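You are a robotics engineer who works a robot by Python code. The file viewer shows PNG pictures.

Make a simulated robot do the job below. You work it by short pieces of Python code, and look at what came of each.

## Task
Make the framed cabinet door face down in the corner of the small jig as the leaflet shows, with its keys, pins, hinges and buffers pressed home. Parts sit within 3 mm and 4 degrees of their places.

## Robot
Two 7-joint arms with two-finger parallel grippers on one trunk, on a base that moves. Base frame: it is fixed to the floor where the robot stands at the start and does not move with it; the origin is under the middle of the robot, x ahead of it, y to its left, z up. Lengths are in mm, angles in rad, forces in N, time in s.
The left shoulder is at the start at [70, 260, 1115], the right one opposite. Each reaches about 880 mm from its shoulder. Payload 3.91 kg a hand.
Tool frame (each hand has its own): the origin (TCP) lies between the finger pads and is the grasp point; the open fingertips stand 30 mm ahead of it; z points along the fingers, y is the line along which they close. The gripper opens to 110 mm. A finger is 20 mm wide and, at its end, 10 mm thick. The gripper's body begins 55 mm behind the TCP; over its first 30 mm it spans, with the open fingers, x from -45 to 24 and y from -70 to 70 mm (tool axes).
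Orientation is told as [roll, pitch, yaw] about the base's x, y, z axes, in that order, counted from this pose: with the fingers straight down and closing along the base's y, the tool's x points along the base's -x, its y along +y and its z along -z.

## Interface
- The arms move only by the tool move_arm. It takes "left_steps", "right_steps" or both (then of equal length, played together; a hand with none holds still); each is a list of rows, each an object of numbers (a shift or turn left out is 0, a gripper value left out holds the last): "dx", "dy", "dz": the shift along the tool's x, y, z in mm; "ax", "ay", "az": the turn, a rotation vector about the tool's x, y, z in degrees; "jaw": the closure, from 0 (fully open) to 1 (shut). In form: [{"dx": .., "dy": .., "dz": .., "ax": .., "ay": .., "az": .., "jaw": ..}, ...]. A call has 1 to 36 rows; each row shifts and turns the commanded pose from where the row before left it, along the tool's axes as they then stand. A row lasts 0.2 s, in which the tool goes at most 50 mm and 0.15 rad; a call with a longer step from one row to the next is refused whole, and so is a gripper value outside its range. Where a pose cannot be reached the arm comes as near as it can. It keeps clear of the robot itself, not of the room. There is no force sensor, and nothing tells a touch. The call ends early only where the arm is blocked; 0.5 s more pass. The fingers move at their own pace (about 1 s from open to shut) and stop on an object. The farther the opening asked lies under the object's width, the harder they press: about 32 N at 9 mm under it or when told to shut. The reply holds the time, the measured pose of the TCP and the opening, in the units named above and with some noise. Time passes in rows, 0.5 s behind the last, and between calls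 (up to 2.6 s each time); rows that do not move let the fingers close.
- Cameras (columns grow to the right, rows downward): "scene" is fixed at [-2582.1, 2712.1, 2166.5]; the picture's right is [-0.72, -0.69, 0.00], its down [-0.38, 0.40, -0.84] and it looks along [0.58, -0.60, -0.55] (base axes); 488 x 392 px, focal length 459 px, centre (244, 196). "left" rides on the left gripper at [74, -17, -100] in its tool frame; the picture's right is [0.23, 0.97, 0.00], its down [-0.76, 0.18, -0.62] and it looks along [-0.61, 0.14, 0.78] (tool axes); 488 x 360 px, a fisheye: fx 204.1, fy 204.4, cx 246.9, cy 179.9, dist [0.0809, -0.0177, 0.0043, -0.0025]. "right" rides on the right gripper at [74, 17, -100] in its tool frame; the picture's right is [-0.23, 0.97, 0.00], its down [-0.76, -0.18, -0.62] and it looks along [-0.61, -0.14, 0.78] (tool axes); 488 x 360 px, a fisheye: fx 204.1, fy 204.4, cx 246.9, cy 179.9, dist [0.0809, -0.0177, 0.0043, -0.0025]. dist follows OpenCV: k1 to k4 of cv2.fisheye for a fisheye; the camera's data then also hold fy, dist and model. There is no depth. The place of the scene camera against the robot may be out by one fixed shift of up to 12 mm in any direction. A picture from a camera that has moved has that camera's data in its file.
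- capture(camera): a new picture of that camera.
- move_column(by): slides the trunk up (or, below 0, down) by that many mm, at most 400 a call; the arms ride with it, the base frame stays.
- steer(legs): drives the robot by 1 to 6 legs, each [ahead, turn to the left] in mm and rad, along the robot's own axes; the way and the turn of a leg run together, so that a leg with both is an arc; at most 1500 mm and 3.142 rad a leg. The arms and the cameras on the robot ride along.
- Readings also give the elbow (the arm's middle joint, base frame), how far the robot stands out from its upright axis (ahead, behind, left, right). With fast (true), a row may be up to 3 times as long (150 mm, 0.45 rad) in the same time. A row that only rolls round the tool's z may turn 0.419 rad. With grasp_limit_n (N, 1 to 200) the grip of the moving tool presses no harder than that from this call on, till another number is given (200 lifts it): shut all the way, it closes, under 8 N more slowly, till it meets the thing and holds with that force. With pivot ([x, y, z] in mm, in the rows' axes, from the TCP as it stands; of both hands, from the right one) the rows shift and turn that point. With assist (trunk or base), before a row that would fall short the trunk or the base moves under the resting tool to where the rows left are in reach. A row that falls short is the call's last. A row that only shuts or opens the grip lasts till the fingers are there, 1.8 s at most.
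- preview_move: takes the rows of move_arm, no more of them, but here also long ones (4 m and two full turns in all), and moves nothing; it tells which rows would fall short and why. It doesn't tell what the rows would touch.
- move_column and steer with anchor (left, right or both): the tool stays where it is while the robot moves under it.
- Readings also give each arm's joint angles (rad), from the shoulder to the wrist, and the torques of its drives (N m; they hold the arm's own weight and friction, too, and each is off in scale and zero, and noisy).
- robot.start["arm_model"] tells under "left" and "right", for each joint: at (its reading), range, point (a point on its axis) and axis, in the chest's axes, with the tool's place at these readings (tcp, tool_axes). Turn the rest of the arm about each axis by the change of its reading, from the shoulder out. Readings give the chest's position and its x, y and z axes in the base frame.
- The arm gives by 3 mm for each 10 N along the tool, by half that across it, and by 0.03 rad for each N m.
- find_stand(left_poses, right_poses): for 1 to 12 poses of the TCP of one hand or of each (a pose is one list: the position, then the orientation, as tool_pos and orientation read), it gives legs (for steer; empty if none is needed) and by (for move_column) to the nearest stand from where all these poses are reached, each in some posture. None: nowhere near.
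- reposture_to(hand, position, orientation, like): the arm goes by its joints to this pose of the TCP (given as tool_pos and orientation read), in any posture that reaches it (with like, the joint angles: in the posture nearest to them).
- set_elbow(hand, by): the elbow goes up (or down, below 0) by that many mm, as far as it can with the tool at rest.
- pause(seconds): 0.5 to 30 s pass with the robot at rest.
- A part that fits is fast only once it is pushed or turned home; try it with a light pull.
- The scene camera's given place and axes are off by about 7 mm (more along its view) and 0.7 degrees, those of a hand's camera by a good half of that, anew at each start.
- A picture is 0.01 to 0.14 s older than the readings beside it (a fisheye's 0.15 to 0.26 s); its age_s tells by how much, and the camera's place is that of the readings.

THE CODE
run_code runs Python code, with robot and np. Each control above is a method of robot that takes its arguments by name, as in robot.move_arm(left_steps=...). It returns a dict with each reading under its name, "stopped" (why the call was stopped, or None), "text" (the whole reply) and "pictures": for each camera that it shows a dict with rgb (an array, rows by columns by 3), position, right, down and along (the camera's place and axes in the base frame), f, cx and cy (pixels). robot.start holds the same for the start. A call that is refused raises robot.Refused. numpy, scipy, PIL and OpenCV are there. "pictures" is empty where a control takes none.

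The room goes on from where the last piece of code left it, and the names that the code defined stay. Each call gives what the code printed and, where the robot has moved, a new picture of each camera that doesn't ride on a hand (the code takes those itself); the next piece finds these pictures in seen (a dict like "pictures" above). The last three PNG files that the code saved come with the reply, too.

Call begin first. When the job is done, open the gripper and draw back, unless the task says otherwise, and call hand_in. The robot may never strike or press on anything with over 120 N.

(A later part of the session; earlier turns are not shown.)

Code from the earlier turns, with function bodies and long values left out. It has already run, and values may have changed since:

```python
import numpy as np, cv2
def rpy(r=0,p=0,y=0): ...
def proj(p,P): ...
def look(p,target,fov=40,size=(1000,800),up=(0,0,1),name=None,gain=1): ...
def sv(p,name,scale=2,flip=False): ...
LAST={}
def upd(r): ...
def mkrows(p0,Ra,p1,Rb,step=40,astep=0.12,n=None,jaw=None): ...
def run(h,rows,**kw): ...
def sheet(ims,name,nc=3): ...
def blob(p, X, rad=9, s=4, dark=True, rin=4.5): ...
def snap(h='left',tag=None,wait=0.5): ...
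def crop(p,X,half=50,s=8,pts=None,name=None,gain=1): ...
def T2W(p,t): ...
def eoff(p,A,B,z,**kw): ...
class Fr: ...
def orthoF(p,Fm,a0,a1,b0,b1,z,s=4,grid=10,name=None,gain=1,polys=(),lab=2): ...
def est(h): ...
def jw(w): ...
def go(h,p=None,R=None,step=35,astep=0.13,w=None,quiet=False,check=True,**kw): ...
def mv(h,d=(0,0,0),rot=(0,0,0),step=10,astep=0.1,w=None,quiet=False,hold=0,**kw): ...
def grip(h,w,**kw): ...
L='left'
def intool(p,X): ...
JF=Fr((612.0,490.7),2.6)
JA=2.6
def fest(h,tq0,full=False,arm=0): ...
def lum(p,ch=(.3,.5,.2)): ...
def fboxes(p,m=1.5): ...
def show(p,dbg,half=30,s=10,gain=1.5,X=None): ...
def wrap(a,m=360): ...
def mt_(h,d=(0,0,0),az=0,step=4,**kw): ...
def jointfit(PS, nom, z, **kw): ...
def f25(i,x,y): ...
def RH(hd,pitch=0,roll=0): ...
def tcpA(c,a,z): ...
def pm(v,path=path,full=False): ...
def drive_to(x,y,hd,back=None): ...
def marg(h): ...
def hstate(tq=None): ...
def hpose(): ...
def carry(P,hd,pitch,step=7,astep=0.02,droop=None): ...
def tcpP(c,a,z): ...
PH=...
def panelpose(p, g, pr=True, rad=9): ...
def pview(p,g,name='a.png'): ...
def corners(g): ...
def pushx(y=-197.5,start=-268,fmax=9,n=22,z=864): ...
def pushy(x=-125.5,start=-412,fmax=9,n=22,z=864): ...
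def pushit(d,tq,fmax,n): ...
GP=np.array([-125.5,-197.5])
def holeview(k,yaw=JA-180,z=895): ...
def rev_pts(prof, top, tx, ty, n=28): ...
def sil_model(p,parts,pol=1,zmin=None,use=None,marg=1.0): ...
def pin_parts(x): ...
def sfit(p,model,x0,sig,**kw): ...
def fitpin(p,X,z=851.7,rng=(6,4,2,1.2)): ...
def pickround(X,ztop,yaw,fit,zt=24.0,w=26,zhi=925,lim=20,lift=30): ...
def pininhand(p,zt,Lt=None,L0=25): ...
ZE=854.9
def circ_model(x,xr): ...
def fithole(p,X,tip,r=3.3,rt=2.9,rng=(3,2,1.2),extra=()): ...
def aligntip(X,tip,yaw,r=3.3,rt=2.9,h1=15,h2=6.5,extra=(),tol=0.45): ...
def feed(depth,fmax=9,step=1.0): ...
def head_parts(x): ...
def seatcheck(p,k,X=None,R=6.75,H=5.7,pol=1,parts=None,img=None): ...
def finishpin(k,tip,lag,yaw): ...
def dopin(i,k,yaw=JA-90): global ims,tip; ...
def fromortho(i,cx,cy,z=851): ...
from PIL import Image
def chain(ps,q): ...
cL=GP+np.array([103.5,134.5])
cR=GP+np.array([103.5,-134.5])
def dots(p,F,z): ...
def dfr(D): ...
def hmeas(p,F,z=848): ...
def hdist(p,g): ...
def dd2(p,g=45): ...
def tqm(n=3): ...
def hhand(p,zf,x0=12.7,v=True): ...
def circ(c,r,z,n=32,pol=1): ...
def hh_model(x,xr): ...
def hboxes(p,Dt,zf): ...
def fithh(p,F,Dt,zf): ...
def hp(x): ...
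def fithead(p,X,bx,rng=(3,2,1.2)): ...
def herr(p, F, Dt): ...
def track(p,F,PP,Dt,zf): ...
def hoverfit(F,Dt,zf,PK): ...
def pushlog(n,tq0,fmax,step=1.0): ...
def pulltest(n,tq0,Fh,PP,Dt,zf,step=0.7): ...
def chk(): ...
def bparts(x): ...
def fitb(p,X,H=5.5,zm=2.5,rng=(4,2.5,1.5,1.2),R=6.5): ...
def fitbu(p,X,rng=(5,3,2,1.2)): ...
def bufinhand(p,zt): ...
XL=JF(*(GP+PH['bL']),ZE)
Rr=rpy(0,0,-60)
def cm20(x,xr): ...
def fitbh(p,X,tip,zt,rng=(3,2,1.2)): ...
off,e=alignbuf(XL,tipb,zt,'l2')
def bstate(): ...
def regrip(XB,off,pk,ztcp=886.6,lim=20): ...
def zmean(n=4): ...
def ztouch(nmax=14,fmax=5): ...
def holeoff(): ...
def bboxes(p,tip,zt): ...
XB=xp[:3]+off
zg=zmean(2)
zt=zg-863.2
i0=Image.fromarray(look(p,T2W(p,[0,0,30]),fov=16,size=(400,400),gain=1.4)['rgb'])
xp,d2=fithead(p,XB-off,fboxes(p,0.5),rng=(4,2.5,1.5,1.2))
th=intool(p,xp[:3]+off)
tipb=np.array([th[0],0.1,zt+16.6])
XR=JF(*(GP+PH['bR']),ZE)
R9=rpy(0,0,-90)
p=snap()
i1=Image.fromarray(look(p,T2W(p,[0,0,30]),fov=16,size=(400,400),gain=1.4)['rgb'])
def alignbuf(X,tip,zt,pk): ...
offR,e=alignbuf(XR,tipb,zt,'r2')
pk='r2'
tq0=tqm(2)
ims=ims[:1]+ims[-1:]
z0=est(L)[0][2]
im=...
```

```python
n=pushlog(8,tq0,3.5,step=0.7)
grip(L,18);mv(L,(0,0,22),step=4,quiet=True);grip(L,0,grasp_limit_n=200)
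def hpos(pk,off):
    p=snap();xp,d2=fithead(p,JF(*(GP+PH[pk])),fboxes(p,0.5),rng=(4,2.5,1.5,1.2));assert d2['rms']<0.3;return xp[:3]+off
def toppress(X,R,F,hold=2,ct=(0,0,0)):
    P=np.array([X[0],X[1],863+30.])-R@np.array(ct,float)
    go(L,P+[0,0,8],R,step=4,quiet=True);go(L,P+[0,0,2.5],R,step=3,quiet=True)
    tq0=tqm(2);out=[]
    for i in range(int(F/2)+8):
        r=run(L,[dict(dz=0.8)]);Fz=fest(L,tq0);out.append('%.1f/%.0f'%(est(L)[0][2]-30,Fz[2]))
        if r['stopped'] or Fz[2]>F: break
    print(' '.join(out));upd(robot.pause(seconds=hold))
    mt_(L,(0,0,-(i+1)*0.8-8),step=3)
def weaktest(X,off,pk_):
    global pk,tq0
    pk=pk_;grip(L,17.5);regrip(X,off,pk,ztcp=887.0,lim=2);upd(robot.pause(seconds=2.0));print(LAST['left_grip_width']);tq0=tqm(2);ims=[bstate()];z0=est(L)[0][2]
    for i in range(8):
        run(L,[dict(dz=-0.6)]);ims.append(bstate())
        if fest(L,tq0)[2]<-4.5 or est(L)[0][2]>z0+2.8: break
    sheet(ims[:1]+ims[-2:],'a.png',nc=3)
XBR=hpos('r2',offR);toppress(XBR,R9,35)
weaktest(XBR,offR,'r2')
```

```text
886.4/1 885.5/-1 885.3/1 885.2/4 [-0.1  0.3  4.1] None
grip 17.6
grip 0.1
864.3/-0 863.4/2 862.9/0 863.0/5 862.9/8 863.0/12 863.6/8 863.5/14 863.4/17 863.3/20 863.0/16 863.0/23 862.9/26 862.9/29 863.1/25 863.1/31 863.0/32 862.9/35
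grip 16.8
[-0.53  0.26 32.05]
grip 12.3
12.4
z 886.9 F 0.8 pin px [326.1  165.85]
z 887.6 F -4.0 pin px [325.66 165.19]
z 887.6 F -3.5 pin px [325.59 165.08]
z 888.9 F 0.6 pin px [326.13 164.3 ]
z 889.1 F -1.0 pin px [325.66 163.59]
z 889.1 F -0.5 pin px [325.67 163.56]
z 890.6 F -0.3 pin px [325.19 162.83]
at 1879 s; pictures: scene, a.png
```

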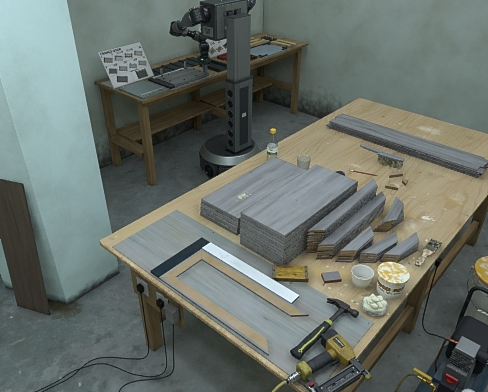

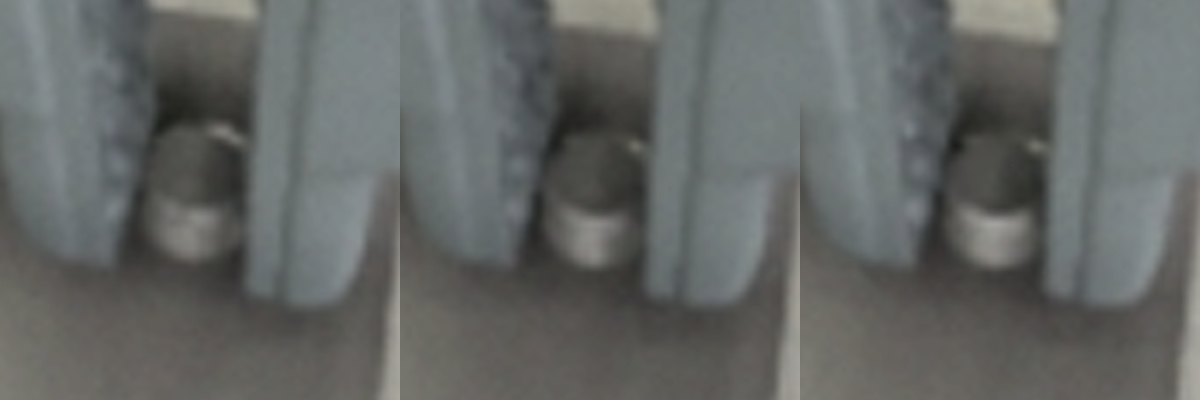

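```python
def bedge(p):
    # near edge of the head along tool x (mm at z=32), from a brightness profile
    xs=np.arange(0,13,0.05);ys=np.arange(-2,2.01,0.5);P=np.array([[T2W(p,[x,y,32]) for y in ys] for x in xs]);uv=proj(p,P).astype(np.float32)
    a=cv2.remap(lum(p),uv[...,0],uv[...,1],cv2.INTER_CUBIC).mean(1);g=-np.gradient(cv2.GaussianBlur(a[:,None],(1,0),sigmaX=0,sigmaY=6)[:,0]);i=g.argmax();w=np.clip(g-0.6*g[i],0,None)*(np.abs(xs-xs[i])<1.5);return (w*xs).sum()/w.sum()
def st2(pk,off):
    p=snap();xp,d2=fithead(p,JF(*(GP+PH[pk])),fboxes(p,0.5),rng=(4,2.5,1.5,1.2));t=intool(p,xp[:3]+off)
    print('  z %.1f F %5.1f w %.1f hole %s edge %.2f px %s'%(est(L)[0][2],fest(L,tq0)[2],LAST['left_grip_width'],t.round(2),bedge(p),proj(p,xp[:3]).round(2)));return p
def weak2(X,off,pk,lim=1.5,n=6):
    global tq0
    grip(L,17.5);p=snap();xp,d2=fithead(p,X-off,fboxes(p,0.5),rng=(4,2.5,1.5,1.2));t=intool(p,xp[:3]+off)
    mt_(L,(t[0]*0.8,t[1]*0.8,est(L)[0][2]-886.0),step=3);mt_(L,(0,0,-1.0))
    for it in range(6):
        p=snap();xp,d2=fithead(p,X-off,fboxes(p,0.5),rng=(4,2.5,1.5,1.2));t=intool(p,xp[:3]+off)
        if abs(t[1]-0.15)<0.3 and abs(t[0])<1.2: break
        mt_(L,(t[0]*0.4,(t[1]-0.15)*0.6,0))
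    tq0=tqm(1);st2(pk,off);grip(L,0,grasp_limit_n=lim);upd(robot.pause(seconds=2.5));tq0=tqm(2);st2(pk,off);z0=est(L)[0][2]
    for i in range(n):
        run(L,[dict(dz=-0.6)]);st2(pk,off)
        if est(L)[0][2]>z0+2.8: break
mv(L,(0,0,-2.5),step=1,quiet=True);grip(L,18);upd(robot.pause(seconds=1));mv(L,(0,0,3),quiet=True)
print('not pressed');weak2(XBR,offR,'r2')
mv(L,(0,0,-2.2),step=1,quiet=True);grip(L,18);mv(L,(0,0,18),step=4,quiet=True);grip(L,0,grasp_limit_n=200)
toppress(hpos('r2',offR),R9,30)
print('pressed');weak2(XBR,offR,'r2')
```

```text
grip 18.2
not pressed
grip 18.2
  z 887.2 F  -0.1 w 18.2 hole [ 0.41  0.85 32.3 ] edge 6.60 px [327.26 165.04]
grip 12.3
  z 887.3 F  -0.1 w 12.3 hole [ 0.67  0.52 32.36] edge 6.93 px [327.04 164.65]
  z 887.3 F   0.1 w 12.3 hole [ 0.66  0.53 32.36] edge 6.87 px [327.04 164.67]
  z 888.0 F   0.3 w 12.3 hole [ 0.41  0.56 33.15] edge 6.94 px [326.65 164.39]
  z 888.7 F  -1.1 w 12.3 hole [ 0.79  0.25 33.78] edge 6.94 px [326.3  163.43]
  z 888.7 F   0.2 w 12.3 hole [ 0.73  0.29 33.78] edge 6.97 px [326.32 163.5 ]
  z 889.9 F  -0.8 w 12.3 hole [ 0.77  0.32 35.02] edge 7.02 px [325.88 162.63]
  z 890.6 F  -0.3 w 12.3 hole [ 0.55  0.5  35.67] edge 7.00 px [325.72 162.45]
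grip 18.6
grip 0.0
864.2/3 862.8/2 862.8/1 862.3/3 862.6/8 862.5/11 862.6/8 862.8/14 862.8/18 863.2/17 863.1/22 863.0/19 863.1/25 863.0/29 862.7/26 862.6/31
pressed
grip 17.2
  z 887.1 F  -0.3 w 17.2 hole [-0.48  0.11 32.22] edge 5.93 px [325.82 166.08]
grip 12.6
  z 886.9 F  -0.5 w 12.6 hole [-0.72  0.29 32.05] edge 5.68 px [325.94 166.42]
  z 887.1 F  -2.9 w 12.7 hole [-0.7   0.23 32.2 ] edge 5.70 px [325.87 166.33]
  z 888.0 F  -3.0 w 12.7 hole [-0.39 -0.05 33.08] edge 6.45 px [325.41 165.37]
  z 888.7 F  -3.0 w 12.7 hole [-0.72  0.23 33.82] edge 6.58 px [325.21 165.16]
  z 889.2 F  -3.0 w 12.7 hole [-0.94  0.21 34.31] edge 6.52 px [324.88 165.05]
  z 889.8 F  -2.9 w 12.7 hole [-1.36  0.36 34.91] edge 6.49 px [324.62 165.04]
at 1931 s; pictures: scene
```

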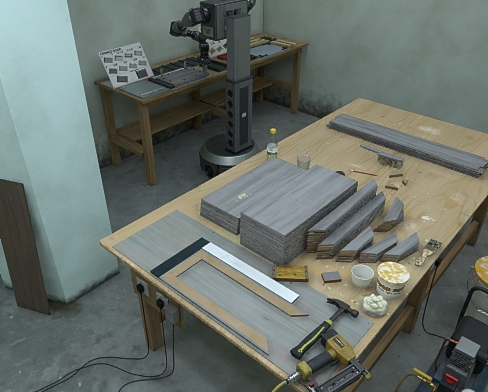

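```python
grip(L,19);mv(L,(0,0,16),step=4,quiet=True);grip(L,0,grasp_limit_n=200)
toppress(hpos('r2',offR),R9,36)
mv(L,(0,0,30),step=10,quiet=True);grip(L,30)
p=snap();look(p,XBR+[0,0,4],fov=14,size=(500,500),gain=1.3,name='a.png')
go(L,[420,200,990],R9,step=25,quiet=True)
go(L,[470,480,1020],rpy(0,0,-70),quiet=True)
go(L,[540,690,1085],rpy(0,0,-60))
print(LAST['right_tool_pos'])
upd(robot.move_column(by=-135));print(LAST['right_tool_pos'],LAST['chest position'],est(L)[0])
go(L,[590,760,930],rpy(0,0,-40),step=20)
print(robot.preview_move(left_steps=mkrows(*est(L),np.array([631.2,795.2,868]),rpy(0,0,-40),20))['text'])
```

```text
grip 18.5
grip 0.0
864.5/2 863.4/2 863.3/2 863.1/5 863.1/8 863.0/4 863.0/12 863.0/14 862.9/15 863.0/15 863.0/19 862.7/22 862.7/26 862.7/22 862.7/28 863.0/30 863.0/34 862.9/37
grip 30.1
left [ 541.2  691.1 1083.6] [ -0.16  -0.21 -60.05] w 30.1 q [ 1.81  1.3  -2.09  1.56 -1.29  0.07  0.77] zc 1397.9
[537.1, -327.9, 1198.8]
[537.8, -327.1, 1064.9] [118.6, 90.1, 1262.4] [540.51 691.14 949.55]
left [589.7 760.9 929.8] [  0.2    0.11 -39.91] w 30.1 q [ 1.68  1.13 -2.1   1.05 -1.21  0.25  0.83] zc 1262.3
every row is in reach
at 1959 s; pictures: scene, a.png
```

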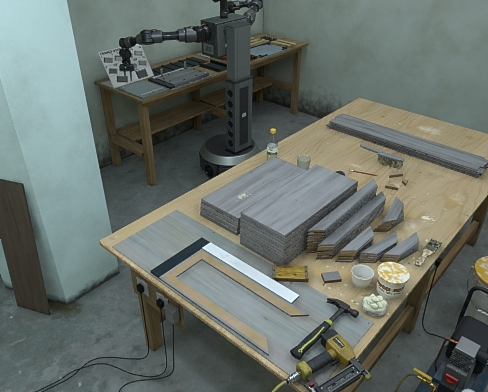

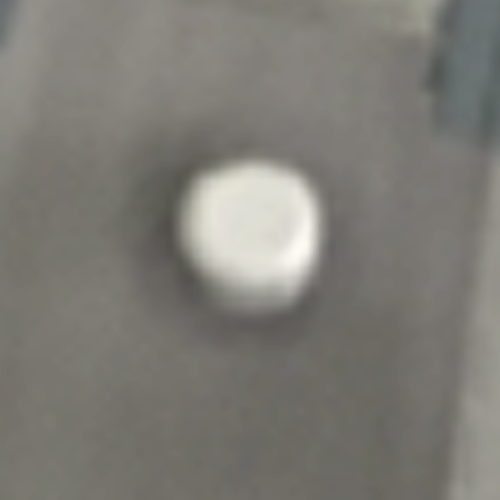

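```python
ZB=848.4
def fitbu(p,X,rng=(5,3,2,1.2)):
    dbg={};x=sfit(p,sil_model(p,bparts,pol=-1,zmin=ZB-3.5),[X[0],X[1],ZB,6.4,7.5],[3,3,0,0,0],dbg=dbg,rng=rng,minc=6,boxes=fboxes(p,0.5));return x,dbg
zt=pickround(np.array([630.8,795.0,ZB]),ZB,-25,fitbu,zt=24.0,w=26,zhi=915,lim=20,lift=30);print(zt,LAST['left_grip_width'])
p=snap();look(p,T2W(p,[0,0,30]),fov=16,size=(400,400),name='b.png',gain=1.2);
```

```text
[630.56 795.72 848.4 ] 0.18 20 [ 0.35  0.96 38.03]
[ 0.09  0.16 27.19]
[-0.09  0.11 23.75]
grip 11.6
F [-0.   0.1 -1.4]
left [630.2 794.1 919.7] [ -0.1    0.46 -25.24] w 11.5 q [ 1.5   0.82 -2.29  0.39 -1.17  0.67  0.86] zc 1263.5
23.65487471844972 11.5
at 1970 s; pictures: scene, a.png, b.png
```

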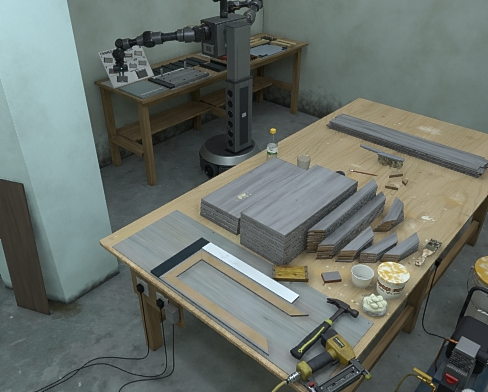

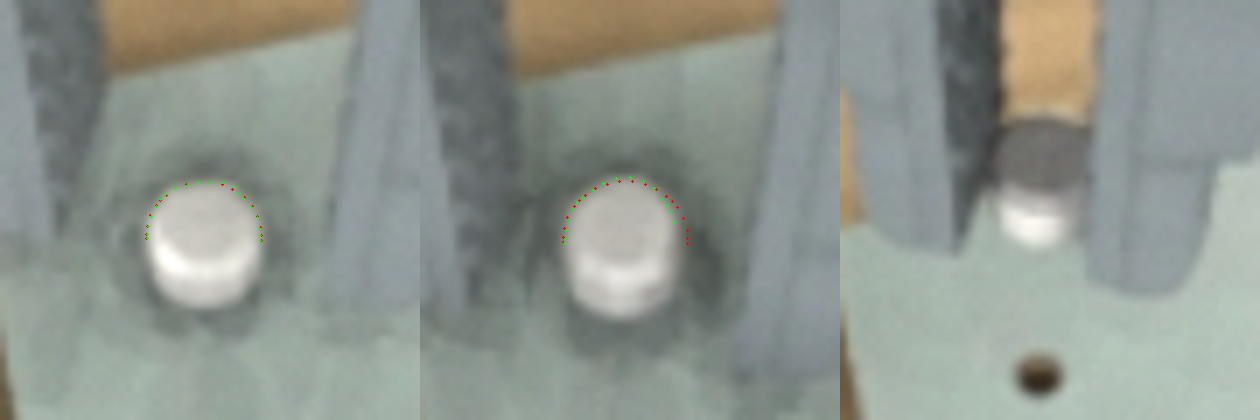

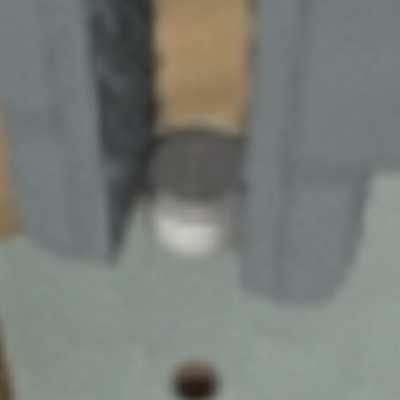

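```python
go(L,[520,680,925],rpy(0,0,-60),step=20,astep=0.08,quiet=True)
upd(robot.move_column(by=130));print(LAST['chest position'],est(L)[0])
go(L,JF(-200,10,985),Rr,step=20,quiet=True)
tipb=np.array([-0.3,0.1,zt+16.6])
go(L,XL-Rr@tipb+[0,0,28],Rr,step=15,quiet=True);go(L,XL-Rr@tipb+[0,0,17],Rr,step=5,quiet=True)
p=snap();ed=bedge(p);xh=ed-6.37-0.51*(zt+8.2-32.05);print('edge',ed,'x',xh)
tipb[0]=0.5*(xh-0.09)
offL,e=alignbuf(XL,tipb,zt,'l2');pk='l2'
assert np.abs(e[:2]).max()<0.7
tq0=tqm(2);n=pushlog(22,tq0,5,step=0.8);print('seat expected',863.2+zt)
```

```text
[119.0, 90.1, 1390.7] [ 521.68  680.97 1054.8 ]
edge 5.595688703245042 x -0.674797403164316
hole [382.8  453.   854.9    2.47] [-1.91 -2.66 17.92] 0.15 19
hole [382.8  452.2  854.9    2.49] [-0.35 -0.12 16.89] 0.14 22
pin [446.64 455.57 860.9    6.61] [-63.84  -3.37  -6.  ] 0.09 27
  e [ 0.16 -0.35  3.86] 0.11 27
898.2/2 898.2/-2 897.1/1 897.1/-1 895.3/-1 894.0/2 894.0/-1 893.0/1 891.4/2 890.8/2 890.7/-1 889.9/1 888.3/0 888.2/-1 887.3/-2 887.3/4 887.4/6 [-0.8  0.8  6.2] None
seat expected 886.8548747184498
at 1991 s; pictures: scene, a.png
```

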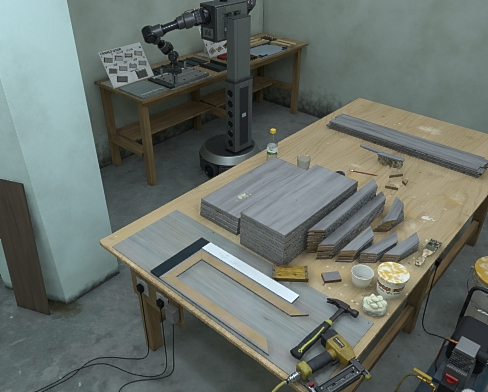

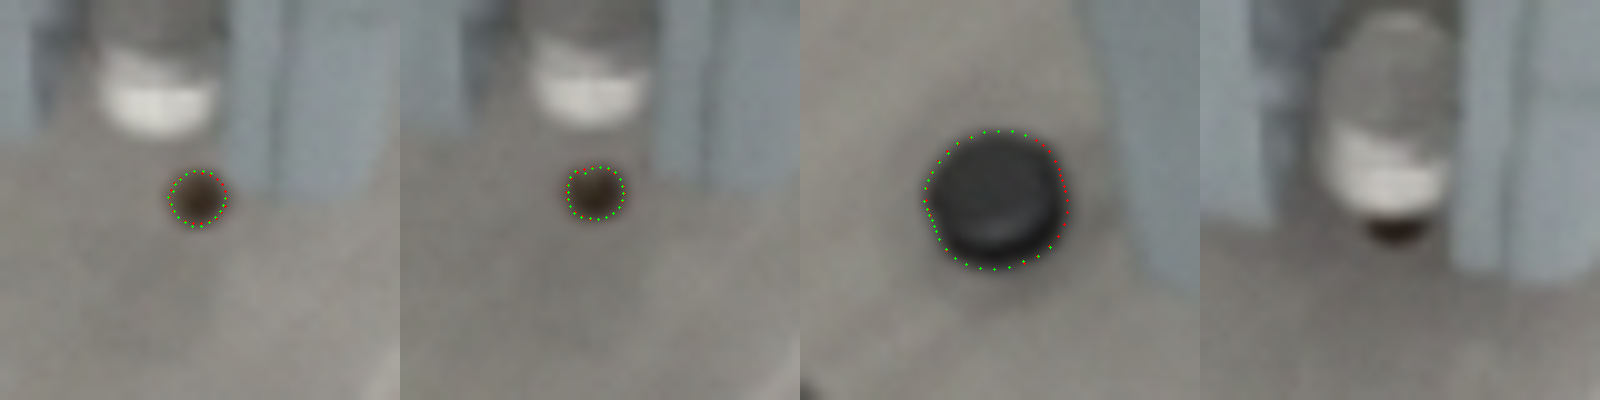

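```python
mt_(L,(0,0,-1.2));grip(L,19);mv(L,(0,0,18),step=4,quiet=True);grip(L,0,grasp_limit_n=200)
XBL=hpos('l2',offL);toppress(XBL,Rr,35)
weak2(XBL,offL,'l2',lim=1.2)
```

```text
grip 18.6
grip 0.0
865.5/0 864.1/1 863.9/-1 864.0/3 864.1/7 864.0/12 863.6/12 863.4/11 863.4/17 863.3/20 863.4/16 863.4/23 863.4/26 863.3/29 863.3/32 863.1/27 862.8/33 862.7/35
grip 17.0
  z 886.5 F  -0.4 w 17.0 hole [-0.49 -0.06 31.58] edge 5.17 px [303.07 193.62]
grip 12.6
  z 886.3 F  -0.9 w 12.7 hole [-0.47 -0.08 31.43] edge 5.13 px [303.11 193.72]
  z 886.9 F  -3.2 w 12.7 hole [-0.41 -0.11 31.99] edge 5.51 px [302.94 193.32]
  z 888.4 F  -4.1 w 12.7 hole [-0.74  0.18 33.46] edge 5.91 px [302.69 192.54]
  z 888.5 F  -3.3 w 12.7 hole [-0.83  0.22 33.63] edge 5.93 px [302.68 192.48]
  z 889.3 F  -4.3 w 12.7 hole [-0.65  0.2  34.38] edge 6.63 px [302.58 191.66]
at 2022 s; pictures: scene
```

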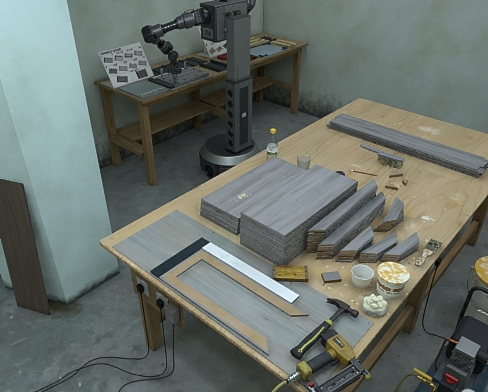

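```python
grip(L,19);mv(L,(0,0,18),step=4,quiet=True);mv(L,(0,0,15),step=8,quiet=True)
p=snap();i0=Image.fromarray(look(p,XBL+[0,0,4],fov=14,size=(500,500),gain=1.3)['rgb'])
go(L,[XBR[0],XBR[1],915],R9,step=25,astep=0.08,quiet=True);go(L,[XBR[0],XBR[1],901],R9,step=5,quiet=True)
XBR=hpos('r2',offR);weak2(XBR,offR,'r2',lim=1.2)
i0.save('a.png')
```

```text
grip 18.7
grip 17.4
  z 886.2 F   0.3 w 17.4 hole [ 0.12 -0.02 31.32] edge 6.00 px [326.68 165.52]
grip 12.3
  z 886.9 F   0.5 w 12.4 hole [-0.01  0.17 31.97] edge 6.10 px [326.6  165.41]
  z 887.0 F  -3.9 w 12.4 hole [-0.04  0.23 32.11] edge 6.13 px [326.63 165.34]
  z 888.8 F   0.2 w 12.4 hole [-1.36  1.08 33.91] edge 6.43 px [326.1  165.53]
  z 888.9 F  -1.1 w 12.4 hole [-0.76  0.41 33.97] edge 6.49 px [325.68 164.7 ]
  z 888.9 F  -0.4 w 12.4 hole [-0.69  0.39 33.96] edge 6.52 px [325.71 164.62]
  z 889.9 F  -0.5 w 12.4 hole [-0.6   0.31 34.99] edge 6.57 px [325.3  163.75]
at 2048 s; pictures: scene, a.png
```

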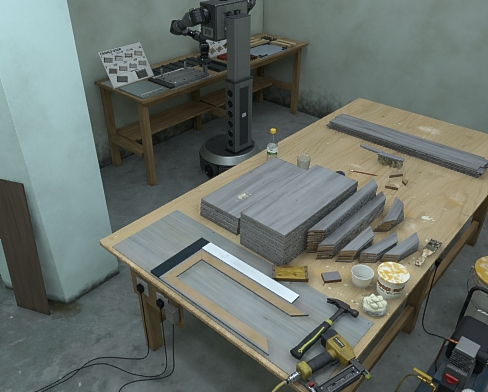

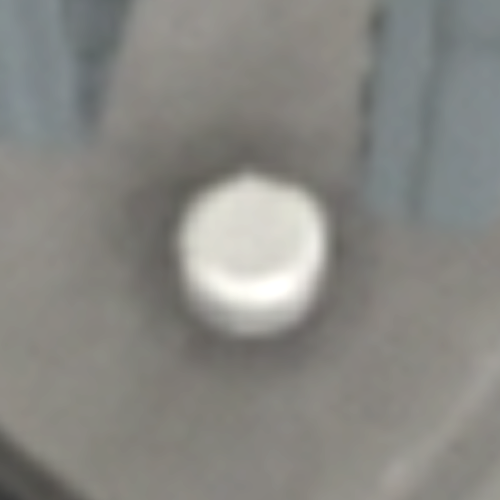

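```python
mv(L,(0,0,-2.0),step=1,quiet=True);grip(L,18.5);mv(L,(0,0,17),step=4,quiet=True);grip(L,0,grasp_limit_n=200)
XBR=hpos('r2',offR);toppress(XBR,R9,33)
weak2(XBR,offR,'r2',lim=1.0,n=4)
```

```text
grip 18.5
grip 0.0
864.1/3 863.8/3 863.7/1 863.6/3 863.6/9 863.4/12 863.6/9 863.8/15 863.6/17 863.7/20 863.6/22 863.8/20 863.7/26 862.6/28 862.6/26 862.5/32 863.0/32 863.0/37
grip 16.7
  z 886.8 F   0.4 w 16.7 hole [-0.13  0.38 31.94] edge 5.91 px [326.53 166.05]
grip 11.9
  z 886.0 F  -0.2 w 12.4 hole [ 0.57 -0.2  31.1 ] edge 6.15 px [326.59 165.94]
  z 887.2 F  -3.6 w 12.5 hole [ 0.62 -0.33 32.26] edge 6.93 px [326.07 164.96]
  z 887.2 F  -4.0 w 12.5 hole [ 0.65 -0.3  32.32] edge 6.93 px [326.09 164.89]
  z 888.1 F  -2.1 w 12.4 hole [ 0.7  -0.15 33.2 ] edge 7.40 px [325.86 164.34]
  z 888.5 F  -4.4 w 12.4 hole [ 0.64 -0.04 33.58] edge 7.62 px [325.81 164.1 ]
at 2080 s; pictures: scene
```

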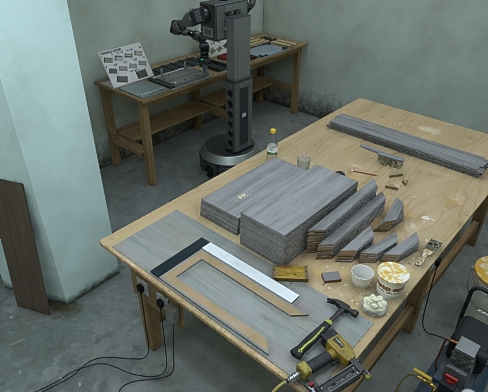

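```python
grip(L,19.5);mv(L,(0,0,14),step=4,quiet=True);mv(L,(0,0,14),step=8,quiet=True)
def pedge(p):
    xs=np.arange(1,13,0.05);ys=np.arange(-2,2.01,0.5);P=np.array([[T2W(p,[x,y,31.5]) for y in ys] for x in xs]);uv=proj(p,P).astype(np.float32)
    a=cv2.remap(lum(p),uv[...,0],uv[...,1],cv2.INTER_CUBIC).mean(1);g=np.gradient(cv2.GaussianBlur(a[:,None],(1,0),sigmaX=0,sigmaY=6)[:,0]);g[xs<4.5]=0;i=g.argmax();w=np.clip(g-0.6*g[i],0,None)*(np.abs(xs-xs[i])<1.5);return (w*xs).sum()/w.sum()
def pintest(k,yaw=-90):
    R=rpy(0,0,yaw);X=JF(*(GP+PH[k]))
    go(L,np.r_[X,914],R,step=20,astep=0.1,quiet=True);go(L,np.r_[X,902],R,step=6,quiet=True)
    p=snap();x,d=fithead(p,X,fboxes(p,0.5),rng=(5,3,2,1.2));t=intool(p,x[:3]);assert d['rms']<0.3 and d['n']>20 and np.abs(t[:2]).max()<4,(t,d['rms'],d['n'])
    mt_(L,(t[0]*0.9,(t[1]-0.15)*0.9,t[2]-25.5),step=4)
    for it in range(7):
        p=snap();x,d=fithead(p,T2W(p,[0,0,25.5]),fboxes(p,0.3),rng=(3,2,1.2));t=intool(p,x[:3])
        if abs(t[1]-0.15)<0.3 and abs(t[0])<1.2: break
        mt_(L,(t[0]*0.4,(t[1]-0.15)*0.6,0))
    assert abs(t[1]-0.15)<0.7,t
    run(L,[dict(jaw=1.0)],grasp_limit_n=1.0);upd(robot.pause(seconds=2.5));tq=tqm(2);p=snap();ims=[p];z0=est(L)[0][2]
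    out=['z %.1f w %.1f edge %.2f'%(z0,LAST['left_grip_width'],pedge(p))]
    for i in range(5):
        run(L,[dict(dz=-0.6)]);Fz=fest(L,tq)[2];p=snap();z=est(L)[0][2];out.append('%+.1f F%.1f w%.1f e%.2f'%(z-z0,Fz,LAST['left_grip_width'],pedge(p)))
        if z-z0>2.0 and i>=2: break
    ims.append(p);print(k,t.round(2),' | '.join(out))
    run(L,[dict(jaw=jw(20))],grasp_limit_n=1.0);upd(robot.pause(seconds=1.5));assert LAST['left_grip_width']>17,LAST['left_grip_width']
    mv(L,(0,0,10),step=4,quiet=True);mv(L,(0,0,15),step=8,quiet=True)
    return [Image.fromarray(look(q,T2W(q,[0,0,30]),fov=16,size=(300,300),gain=1.6)['rgb']) for q in ims]
ims=pintest('r2')+pintest('r1');sheet(ims,'a.png',nc=4)
```

```text
grip 18.8
Traceback (most recent call last):
  File "code202", line 24, in <module>
    ims=pintest('r2')+pintest('r1');sheet(ims,'a.png',nc=4)
        ~~~~~~~^^^^^^
  File "code202", line 14, in pintest
    assert abs(t[1]-0.15)<0.7,t
           ^^^^^^^^^^^^^^^^^^
AssertionError: [ 0.09  1.51 26.05]
at 2094 s; pictures: scene
```

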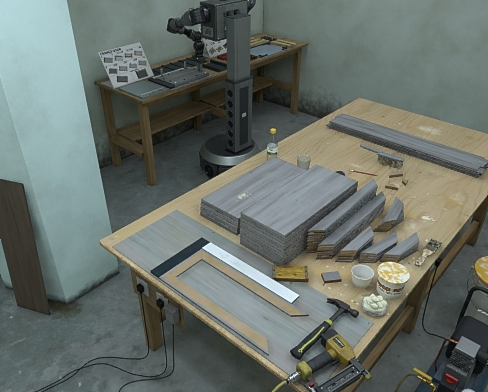

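```python
p=snap();x,d=fithead(p,T2W(p,[0,0,25.5]),fboxes(p,0.3),rng=(3,2,1.2));print(intool(p,x[:3]),x,d['rms'],d['n'],LAST['left_grip_width'],est(L)[0])
x2,d2=fithead(p,JF(*(GP+PH['r1'])),fboxes(p,0.5),rng=(4,2.5,1.5,1.2));print('via r1',intool(p,x2[:3]+np.r_[JF(*(GP+PH['r2']))-JF(*(GP+PH['r1'])),0]))
sheet([show(p,d,half=25,s=12,gain=1.8),Image.fromarray(look(p,T2W(p,[0,0,30]),fov=25,size=(600,600),gain=1.6)['rgb'])],'a.png',nc=2)
```

```text
[ 0.43 -1.18 25.66] [461.8  110.95 860.9    7.37] 0.6220164248937332 36 18.8 [463.06 110.54 886.56]
via r1 [ 0.41 -0.7  25.66]
at 2094 s; pictures: scene, a.png
```

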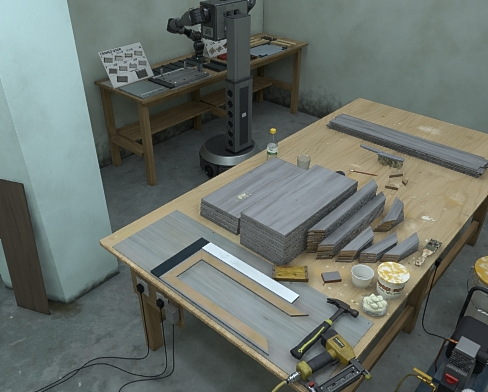

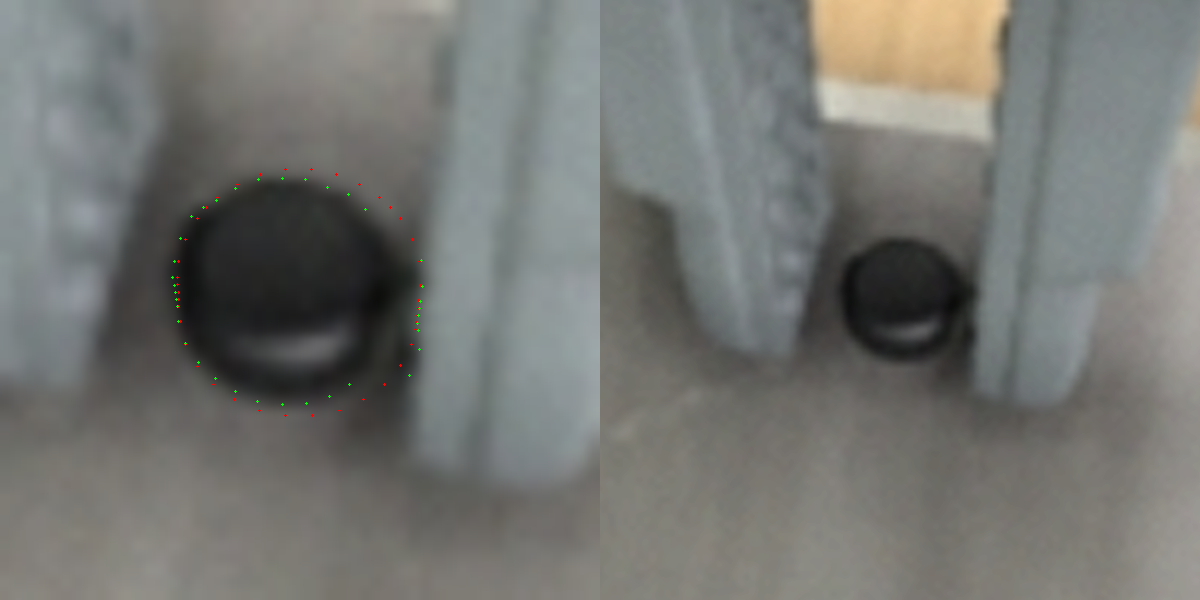

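```python
def pintest(k,yaw=-90):
    R=rpy(0,0,yaw);X=JF(*(GP+PH[k]))
    go(L,np.r_[X,914],R,step=20,astep=0.1,quiet=True);go(L,np.r_[X,902],R,step=6,quiet=True)
    p=snap();x,d=fithead(p,X,fboxes(p,0.5),rng=(5,3,2,1.2));t=intool(p,x[:3]);assert d['rms']<0.3 and d['n']>20 and np.abs(t[:2]).max()<4,(t,d['rms'],d['n'])
    mt_(L,(t[0]*0.9,(t[1]-0.15)*0.9,t[2]-25.5),step=4)
    for it in range(7):
        p=snap();x,d=fithead(p,T2W(p,[0,0,25.5]),fboxes(p,0.3),rng=(3,2,1.2));t=intool(p,x[:3]);assert d['rms']<0.35,d['rms']
        if abs(t[1]-0.15)<0.3 and abs(t[0])<1.2: break
        mt_(L,(t[0]*0.4,(t[1]-0.15)*0.55,0))
    assert abs(t[1]-0.15)<0.7,t
    run(L,[dict(jaw=jw(18))],grasp_limit_n=200)
    run(L,[dict(jaw=1.0)],grasp_limit_n=1.0);upd(robot.pause(seconds=2.5));tq=tqm(2);p=snap();ims=[p];z0=est(L)[0][2]
    out=['z %.1f w %.1f edge %.2f'%(z0,LAST['left_grip_width'],pedge(p))]
    for i in range(5):
        run(L,[dict(dz=-0.6)]);Fz=fest(L,tq)[2];p=snap();z=est(L)[0][2];out.append('%+.1f F%.1f w%.1f e%.2f'%(z-z0,Fz,LAST['left_grip_width'],pedge(p)))
        if z-z0>2.0 and i>=2: break
    ims.append(p);print(k,t.round(2),' | '.join(out))
    run(L,[dict(jaw=jw(30))],grasp_limit_n=1.0);upd(robot.pause(seconds=1.0));assert LAST['left_grip_width']>25,LAST['left_grip_width']
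    mv(L,(0,0,10),step=4,quiet=True);mv(L,(0,0,15),step=8,quiet=True)
    return [Image.fromarray(look(q,T2W(q,[0,0,30]),fov=16,size=(300,300),gain=1.6)['rgb']) for q in ims]
grip(L,30);mv(L,(0,0,20),step=5,quiet=True)
ims=pintest('r2')+pintest('r1');sheet(ims,'a.png',nc=4)
```

```text
grip 29.9
r2 [-0.46  0.29 25.44] z 886.2 w 13.6 edge 5.90 | +0.2 F-2.2 w13.6 e5.88 | +0.2 F-3.1 w13.6 e5.93 | +4.6 F1.3 w13.1 e7.96
r1 [ 0.31 -0.14 25.07] z 886.9 w 13.3 edge 6.81 | +0.0 F0.2 w13.3 e6.80 | -0.0 F-4.2 w13.4 e6.86 | +0.1 F-1.9 w13.4 e6.90 | +1.5 F-2.8 w13.5 e7.18 | +3.8 F2.8 w0.2 e12.21
at 2136 s; pictures: scene, a.png
```

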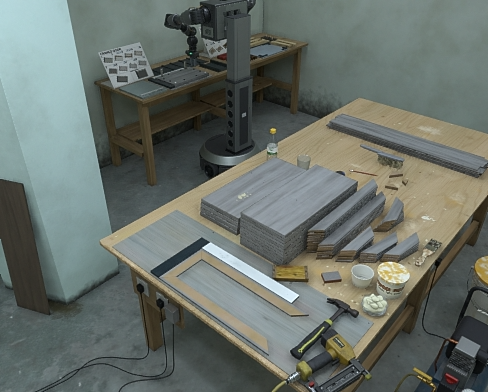

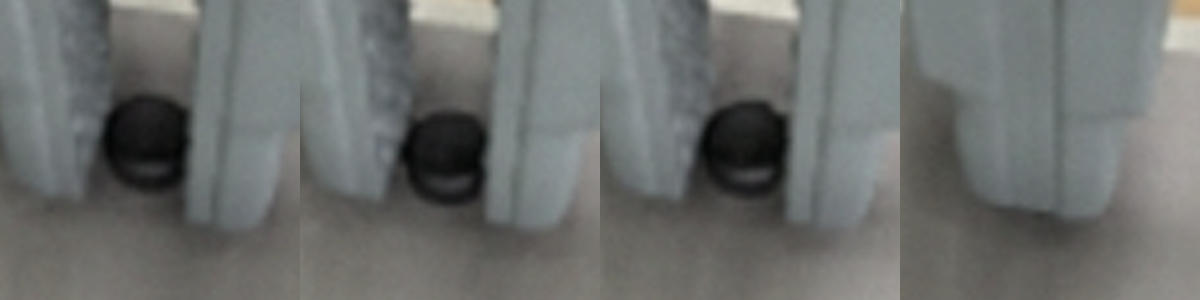

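```python
def hop(k,yaw=-90):
    P,_=est(L);go(L,[P[0],P[1],965],None,step=15,quiet=True);go(L,np.r_[JF(*(GP+PH[k])),965],rpy(0,0,yaw),step=30,quiet=True)
ims=[]
for k in ('h2','h1','l1'):
    hop(k);ims+=pintest(k)
sheet(ims,'a.png',nc=6)
```

```text
Traceback (most recent call last):
  File "code205", line 5, in <module>
    hop(k);ims+=pintest(k)
                ~~~~~~~^^^
  File "code204", line 10, in pintest
    assert abs(t[1]-0.15)<0.7,t
           ^^^^^^^^^^^^^^^^^^
AssertionError: [ 0.45 -0.62 24.85]
at 2149 s; pictures: scene
```

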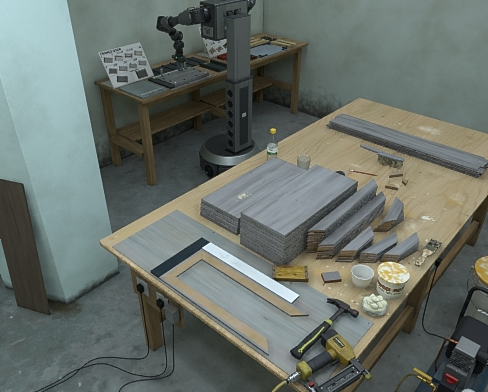

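```python
def pintest(k,yaw=-90):
    R=rpy(0,0,yaw);X=JF(*(GP+PH[k]))
    go(L,np.r_[X,914],R,step=20,astep=0.1,quiet=True);go(L,np.r_[X,902],R,step=6,quiet=True)
    p=snap();x,d=fithead(p,X,fboxes(p,0.5),rng=(5,3,2,1.2));t=intool(p,x[:3]);assert d['rms']<0.3 and d['n']>20 and np.abs(t[:2]).max()<4,(t,d['rms'],d['n'])
    mt_(L,(t[0]*0.9,(t[1]-0.15)*0.9,t[2]-25.7),step=4)
    for it in range(15):
        p=snap();x,d=fithead(p,T2W(p,[0,0,25.5]),fboxes(p,0.3),rng=(3,2,1.2));t=intool(p,x[:3]);assert d['rms']<0.35,d['rms']
        if abs(t[1]-0.15)<0.3+0.025*it and abs(t[0])<1.5: break
        mt_(L,(t[0]*0.25,(t[1]-0.15)*0.35,0))
    assert abs(t[1]-0.15)<0.7,t
    run(L,[dict(jaw=jw(18))],grasp_limit_n=200)
    run(L,[dict(jaw=1.0)],grasp_limit_n=1.0);upd(robot.pause(seconds=2.5));tq=tqm(2);p=snap();ims=[p];z0=est(L)[0][2]
    out=['z %.1f w %.1f edge %.2f'%(z0,LAST['left_grip_width'],pedge(p))]
    for i in range(6):
        run(L,[dict(dz=-0.5)]);Fz=fest(L,tq)[2];p=snap();z=est(L)[0][2];out.append('%+.1f F%.1f w%.1f e%.2f'%(z-z0,Fz,LAST['left_grip_width'],pedge(p)))
        if z-z0>1.9 and i>=1: break
    ims.append(p);print(k,t.round(2),' | '.join(out))
    run(L,[dict(jaw=jw(30))],grasp_limit_n=1.0);upd(robot.pause(seconds=1.0));assert LAST['left_grip_width']>25,LAST['left_grip_width']
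    mv(L,(0,0,10),step=4,quiet=True);mv(L,(0,0,15),step=8,quiet=True)
    return [Image.fromarray(look(q,T2W(q,[0,0,30]),fov=16,size=(280,280),gain=1.6)['rgb']) for q in ims]
mv(L,(0,0,20),step=5,quiet=True)
ims=pintest('h2')
for k in ('h1','l1'):
    hop(k);ims+=pintest(k)
sheet(ims,'a.png',nc=6)
```

```text
h2 [ 0.43  0.27 25.45] z 887.0 w 13.4 edge 6.73 | +0.0 F-0.3 w13.4 e6.68 | +1.0 F-3.2 w13.7 e7.27 | +1.0 F-2.0 w13.7 e7.30 | +1.0 F-3.5 w13.7 e7.37 | +3.1 F3.6 w0.0 e12.42
h1 [-0.4   0.05 26.97] z 887.7 w 13.5 edge 6.30 | +0.0 F0.1 w13.5 e6.29 | +1.1 F-3.6 w13.5 e6.83 | +1.1 F-2.5 w13.5 e6.83 | +3.6 F2.5 w2.4 e8.37
l1 [ 0.14  0.11 26.27] z 887.5 w 13.4 edge 6.69 | -0.0 F-0.2 w13.4 e6.75 | +0.3 F-4.4 w13.4 e7.25 | +0.3 F-2.8 w13.4 e7.25 | +4.1 F2.1 w0.0 e11.99
at 2213 s; pictures: scene, a.png
```

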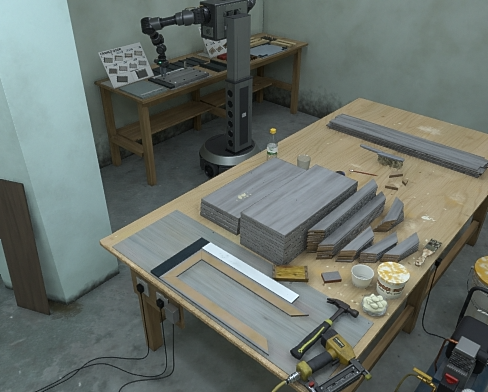

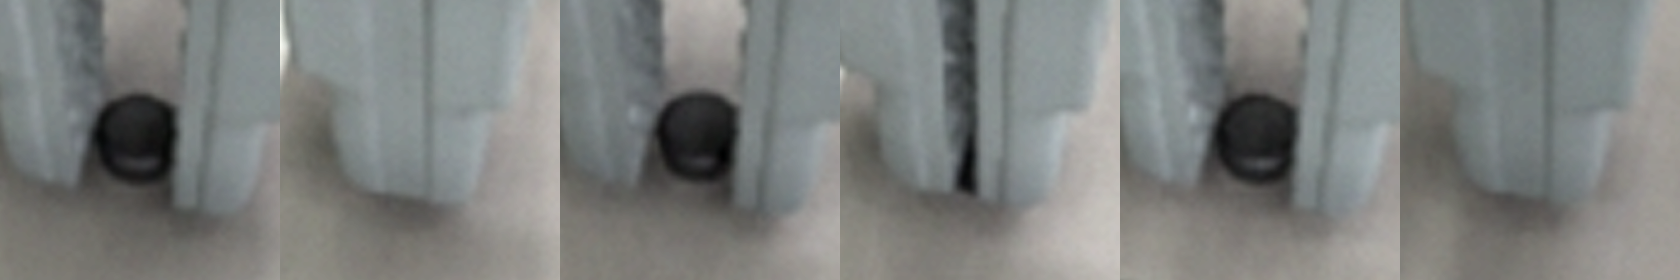

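```python
ims=[]
for k in ('l2','n1','n2'):
    ims+=pintest(k)
sheet(ims,'a.png',nc=6)
```

```text
l2 [ 0.09 -0.17 25.09] z 885.8 w 13.8 edge 5.40 | +1.3 F-5.3 w13.7 e5.87 | +1.4 F-3.0 w13.7 e5.89 | +2.0 F-5.9 w13.7 e6.28
n1 [-0.59  0.29 26.35] z 886.6 w 13.5 edge 5.92 | +0.2 F-3.9 w13.5 e5.92 | +0.2 F-2.8 w13.5 e5.90 | +1.1 F-3.3 w13.5 e6.48 | +1.1 F-3.1 w13.5 e6.49 | +3.9 F-4.1 w13.4 e7.58
n2 [-0.04 -0.08 25.43] z 885.7 w 13.4 edge 5.61 | +1.7 F-5.7 w13.4 e6.27 | +1.7 F-2.7 w13.3 e6.24 | +1.7 F-3.5 w13.3 e6.27 | +4.6 F0.7 w11.8 e8.43
at 2276 s; pictures: scene, a.png
```

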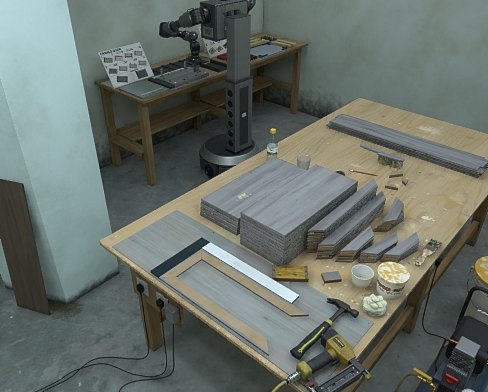

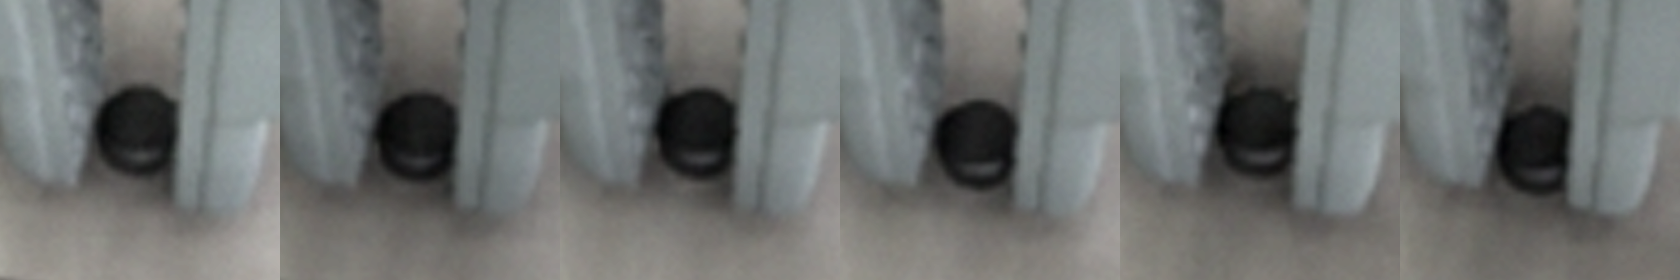

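```python
def hingetest(c,yaw=JA):
    R=rpy(0,0,yaw);F=Fr(JF(*c),JA);P,_=est(L);go(L,[P[0],P[1],970],None,step=15,quiet=True)
    go(L,F(4,0,970),R,step=30,w=32,quiet=True,grasp_limit_n=200);go(L,F(4,0,958),R,step=6,quiet=True)
    p=snap();F,dd,t,da=hmeas(p,F,856.5);assert np.abs(t[:2]).max()<4
    mt_(L,(t[0]*0.9,t[1]*0.9,t[2]-47),step=7)
    for it in range(12):
        p=snap();F,dd,t,da=hmeas(p,F,856.5)
        if abs(t[1]-0.3)<0.3+0.03*it: break
        mt_(L,(0,(t[1]-0.3)*0.35,0),az=-da*0.3)
    print('hinge on jig',JF.inv(F.o).round(1),'angle',round(wrap(F.a-JA),2),t.round(2),round(da,2))
    run(L,[dict(jaw=jw(21))],grasp_limit_n=200);run(L,[dict(jaw=1.0)],grasp_limit_n=1.5);upd(robot.pause(seconds=2.5));tq=tqm(2);z0=est(L)[0][2];out=[]
    for i in range(9):
        if i: run(L,[dict(dz=-0.6)])
        Fz=fest(L,tq)[2];p=snap();z=est(L)[0][2];F2,dd,t,da=hmeas(p,F,856.5);out.append('%+.1f F%.1f w%.1f dots %.2f'%(z-z0,Fz,LAST['left_grip_width'],dd))
        if z-z0>3 or Fz<-6: break
    print(' | '.join(out))
    run(L,[dict(jaw=jw(34))],grasp_limit_n=1.5);upd(robot.pause(seconds=1.0));assert LAST['left_grip_width']>28
    mv(L,(0,0,66),step=8,quiet=True)
hingetest(cL)
hingetest(cR)
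```

```text
hinge on jig [-23.1 -64. ] angle -0.35 [-0.7   0.26 46.86] -0.29
-0.0 F0.0 w16.9 dots 44.61 | -0.0 F-0.4 w16.9 dots 44.60 | +1.7 F-2.4 w17.2 dots 44.87 | +1.8 F-1.9 w17.1 dots 44.59 | +1.7 F-2.6 w17.1 dots 44.53 | +2.9 F-3.1 w17.1 dots 44.74 | +3.2 F-3.5 w17.3 dots 44.67
hinge on jig [ -22.6 -334.5] angle -0.14 [ 0.36  0.09 46.95] -0.06
+0.0 F-0.5 w17.2 dots 44.82 | +0.3 F-3.0 w17.2 dots 44.79 | +0.8 F-2.2 w17.2 dots 44.81 | +1.2 F-1.1 w17.2 dots 44.66 | +2.4 F-1.9 w17.2 dots 44.78 | +2.4 F-1.5 w17.2 dots 44.85 | +3.0 F-1.5 w17.3 dots 44.85
at 2323 s; pictures: scene
```

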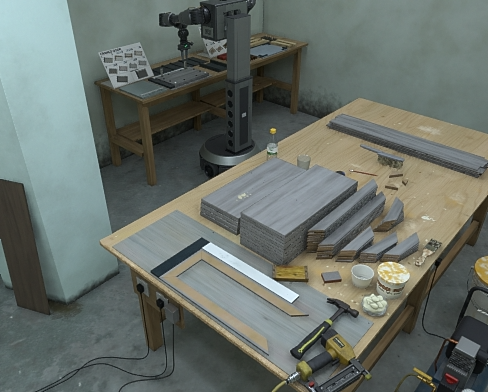

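```python
def camover(a,b,z,yaw):
    R=rpy(0,0,yaw);c=R@np.array([74,-17,0.]);return JF(a,b,z)-c,R
views={}
P,_=est(L);go(L,[P[0],P[1],970],None,quiet=True)
for nm,a,b,z,yaw in (('hR',4,-255,970,-177),('hL',4,-130,970,-177),('lF',-70,4,970,-90),('lN',-200,4,970,-90)):
    P,R=camover(a,b,z,yaw)
    if nm=='hR': go(L,[520,200,975],rpy(0,0,-100),w=60,quiet=True,grasp_limit_n=200)
    go(L,P,R,step=30,quiet=True);views[nm]=snap()
ims=[orthoF(views['hR'],JF,-20,20,-320,-200,846.5,s=8,grid=0,gain=1.2),orthoF(views['hL'],JF,-20,20,-190,-70,846.5,s=8,grid=0,gain=1.2),
     orthoF(views['lF'],JF,-110,10,-20,20,846.5,s=8,grid=0,gain=1.6).rotate(90,expand=True),orthoF(views['lN'],JF,-260,-140,-20,20,846.5,s=8,grid=0,gain=1.6).rotate(90,expand=True)]
sheet(ims,'a.png',nc=1)
for nm,A,B in (('hR',(0,-280),(0,-220)),('hL',(0,-170),(0,-100)),('lF',(-100,0),(-30,0)),('lN',(-240,0),(-160,0))):
    print(nm,'door edge',round(eoff(views[nm],JF(*A),JF(*B),851,w=4),2))
```

```text
hR door edge -0.27
hL door edge 0.72
lF door edge -1.69
lN door edge -2.48
at 2337 s; pictures: scene, a.png
```

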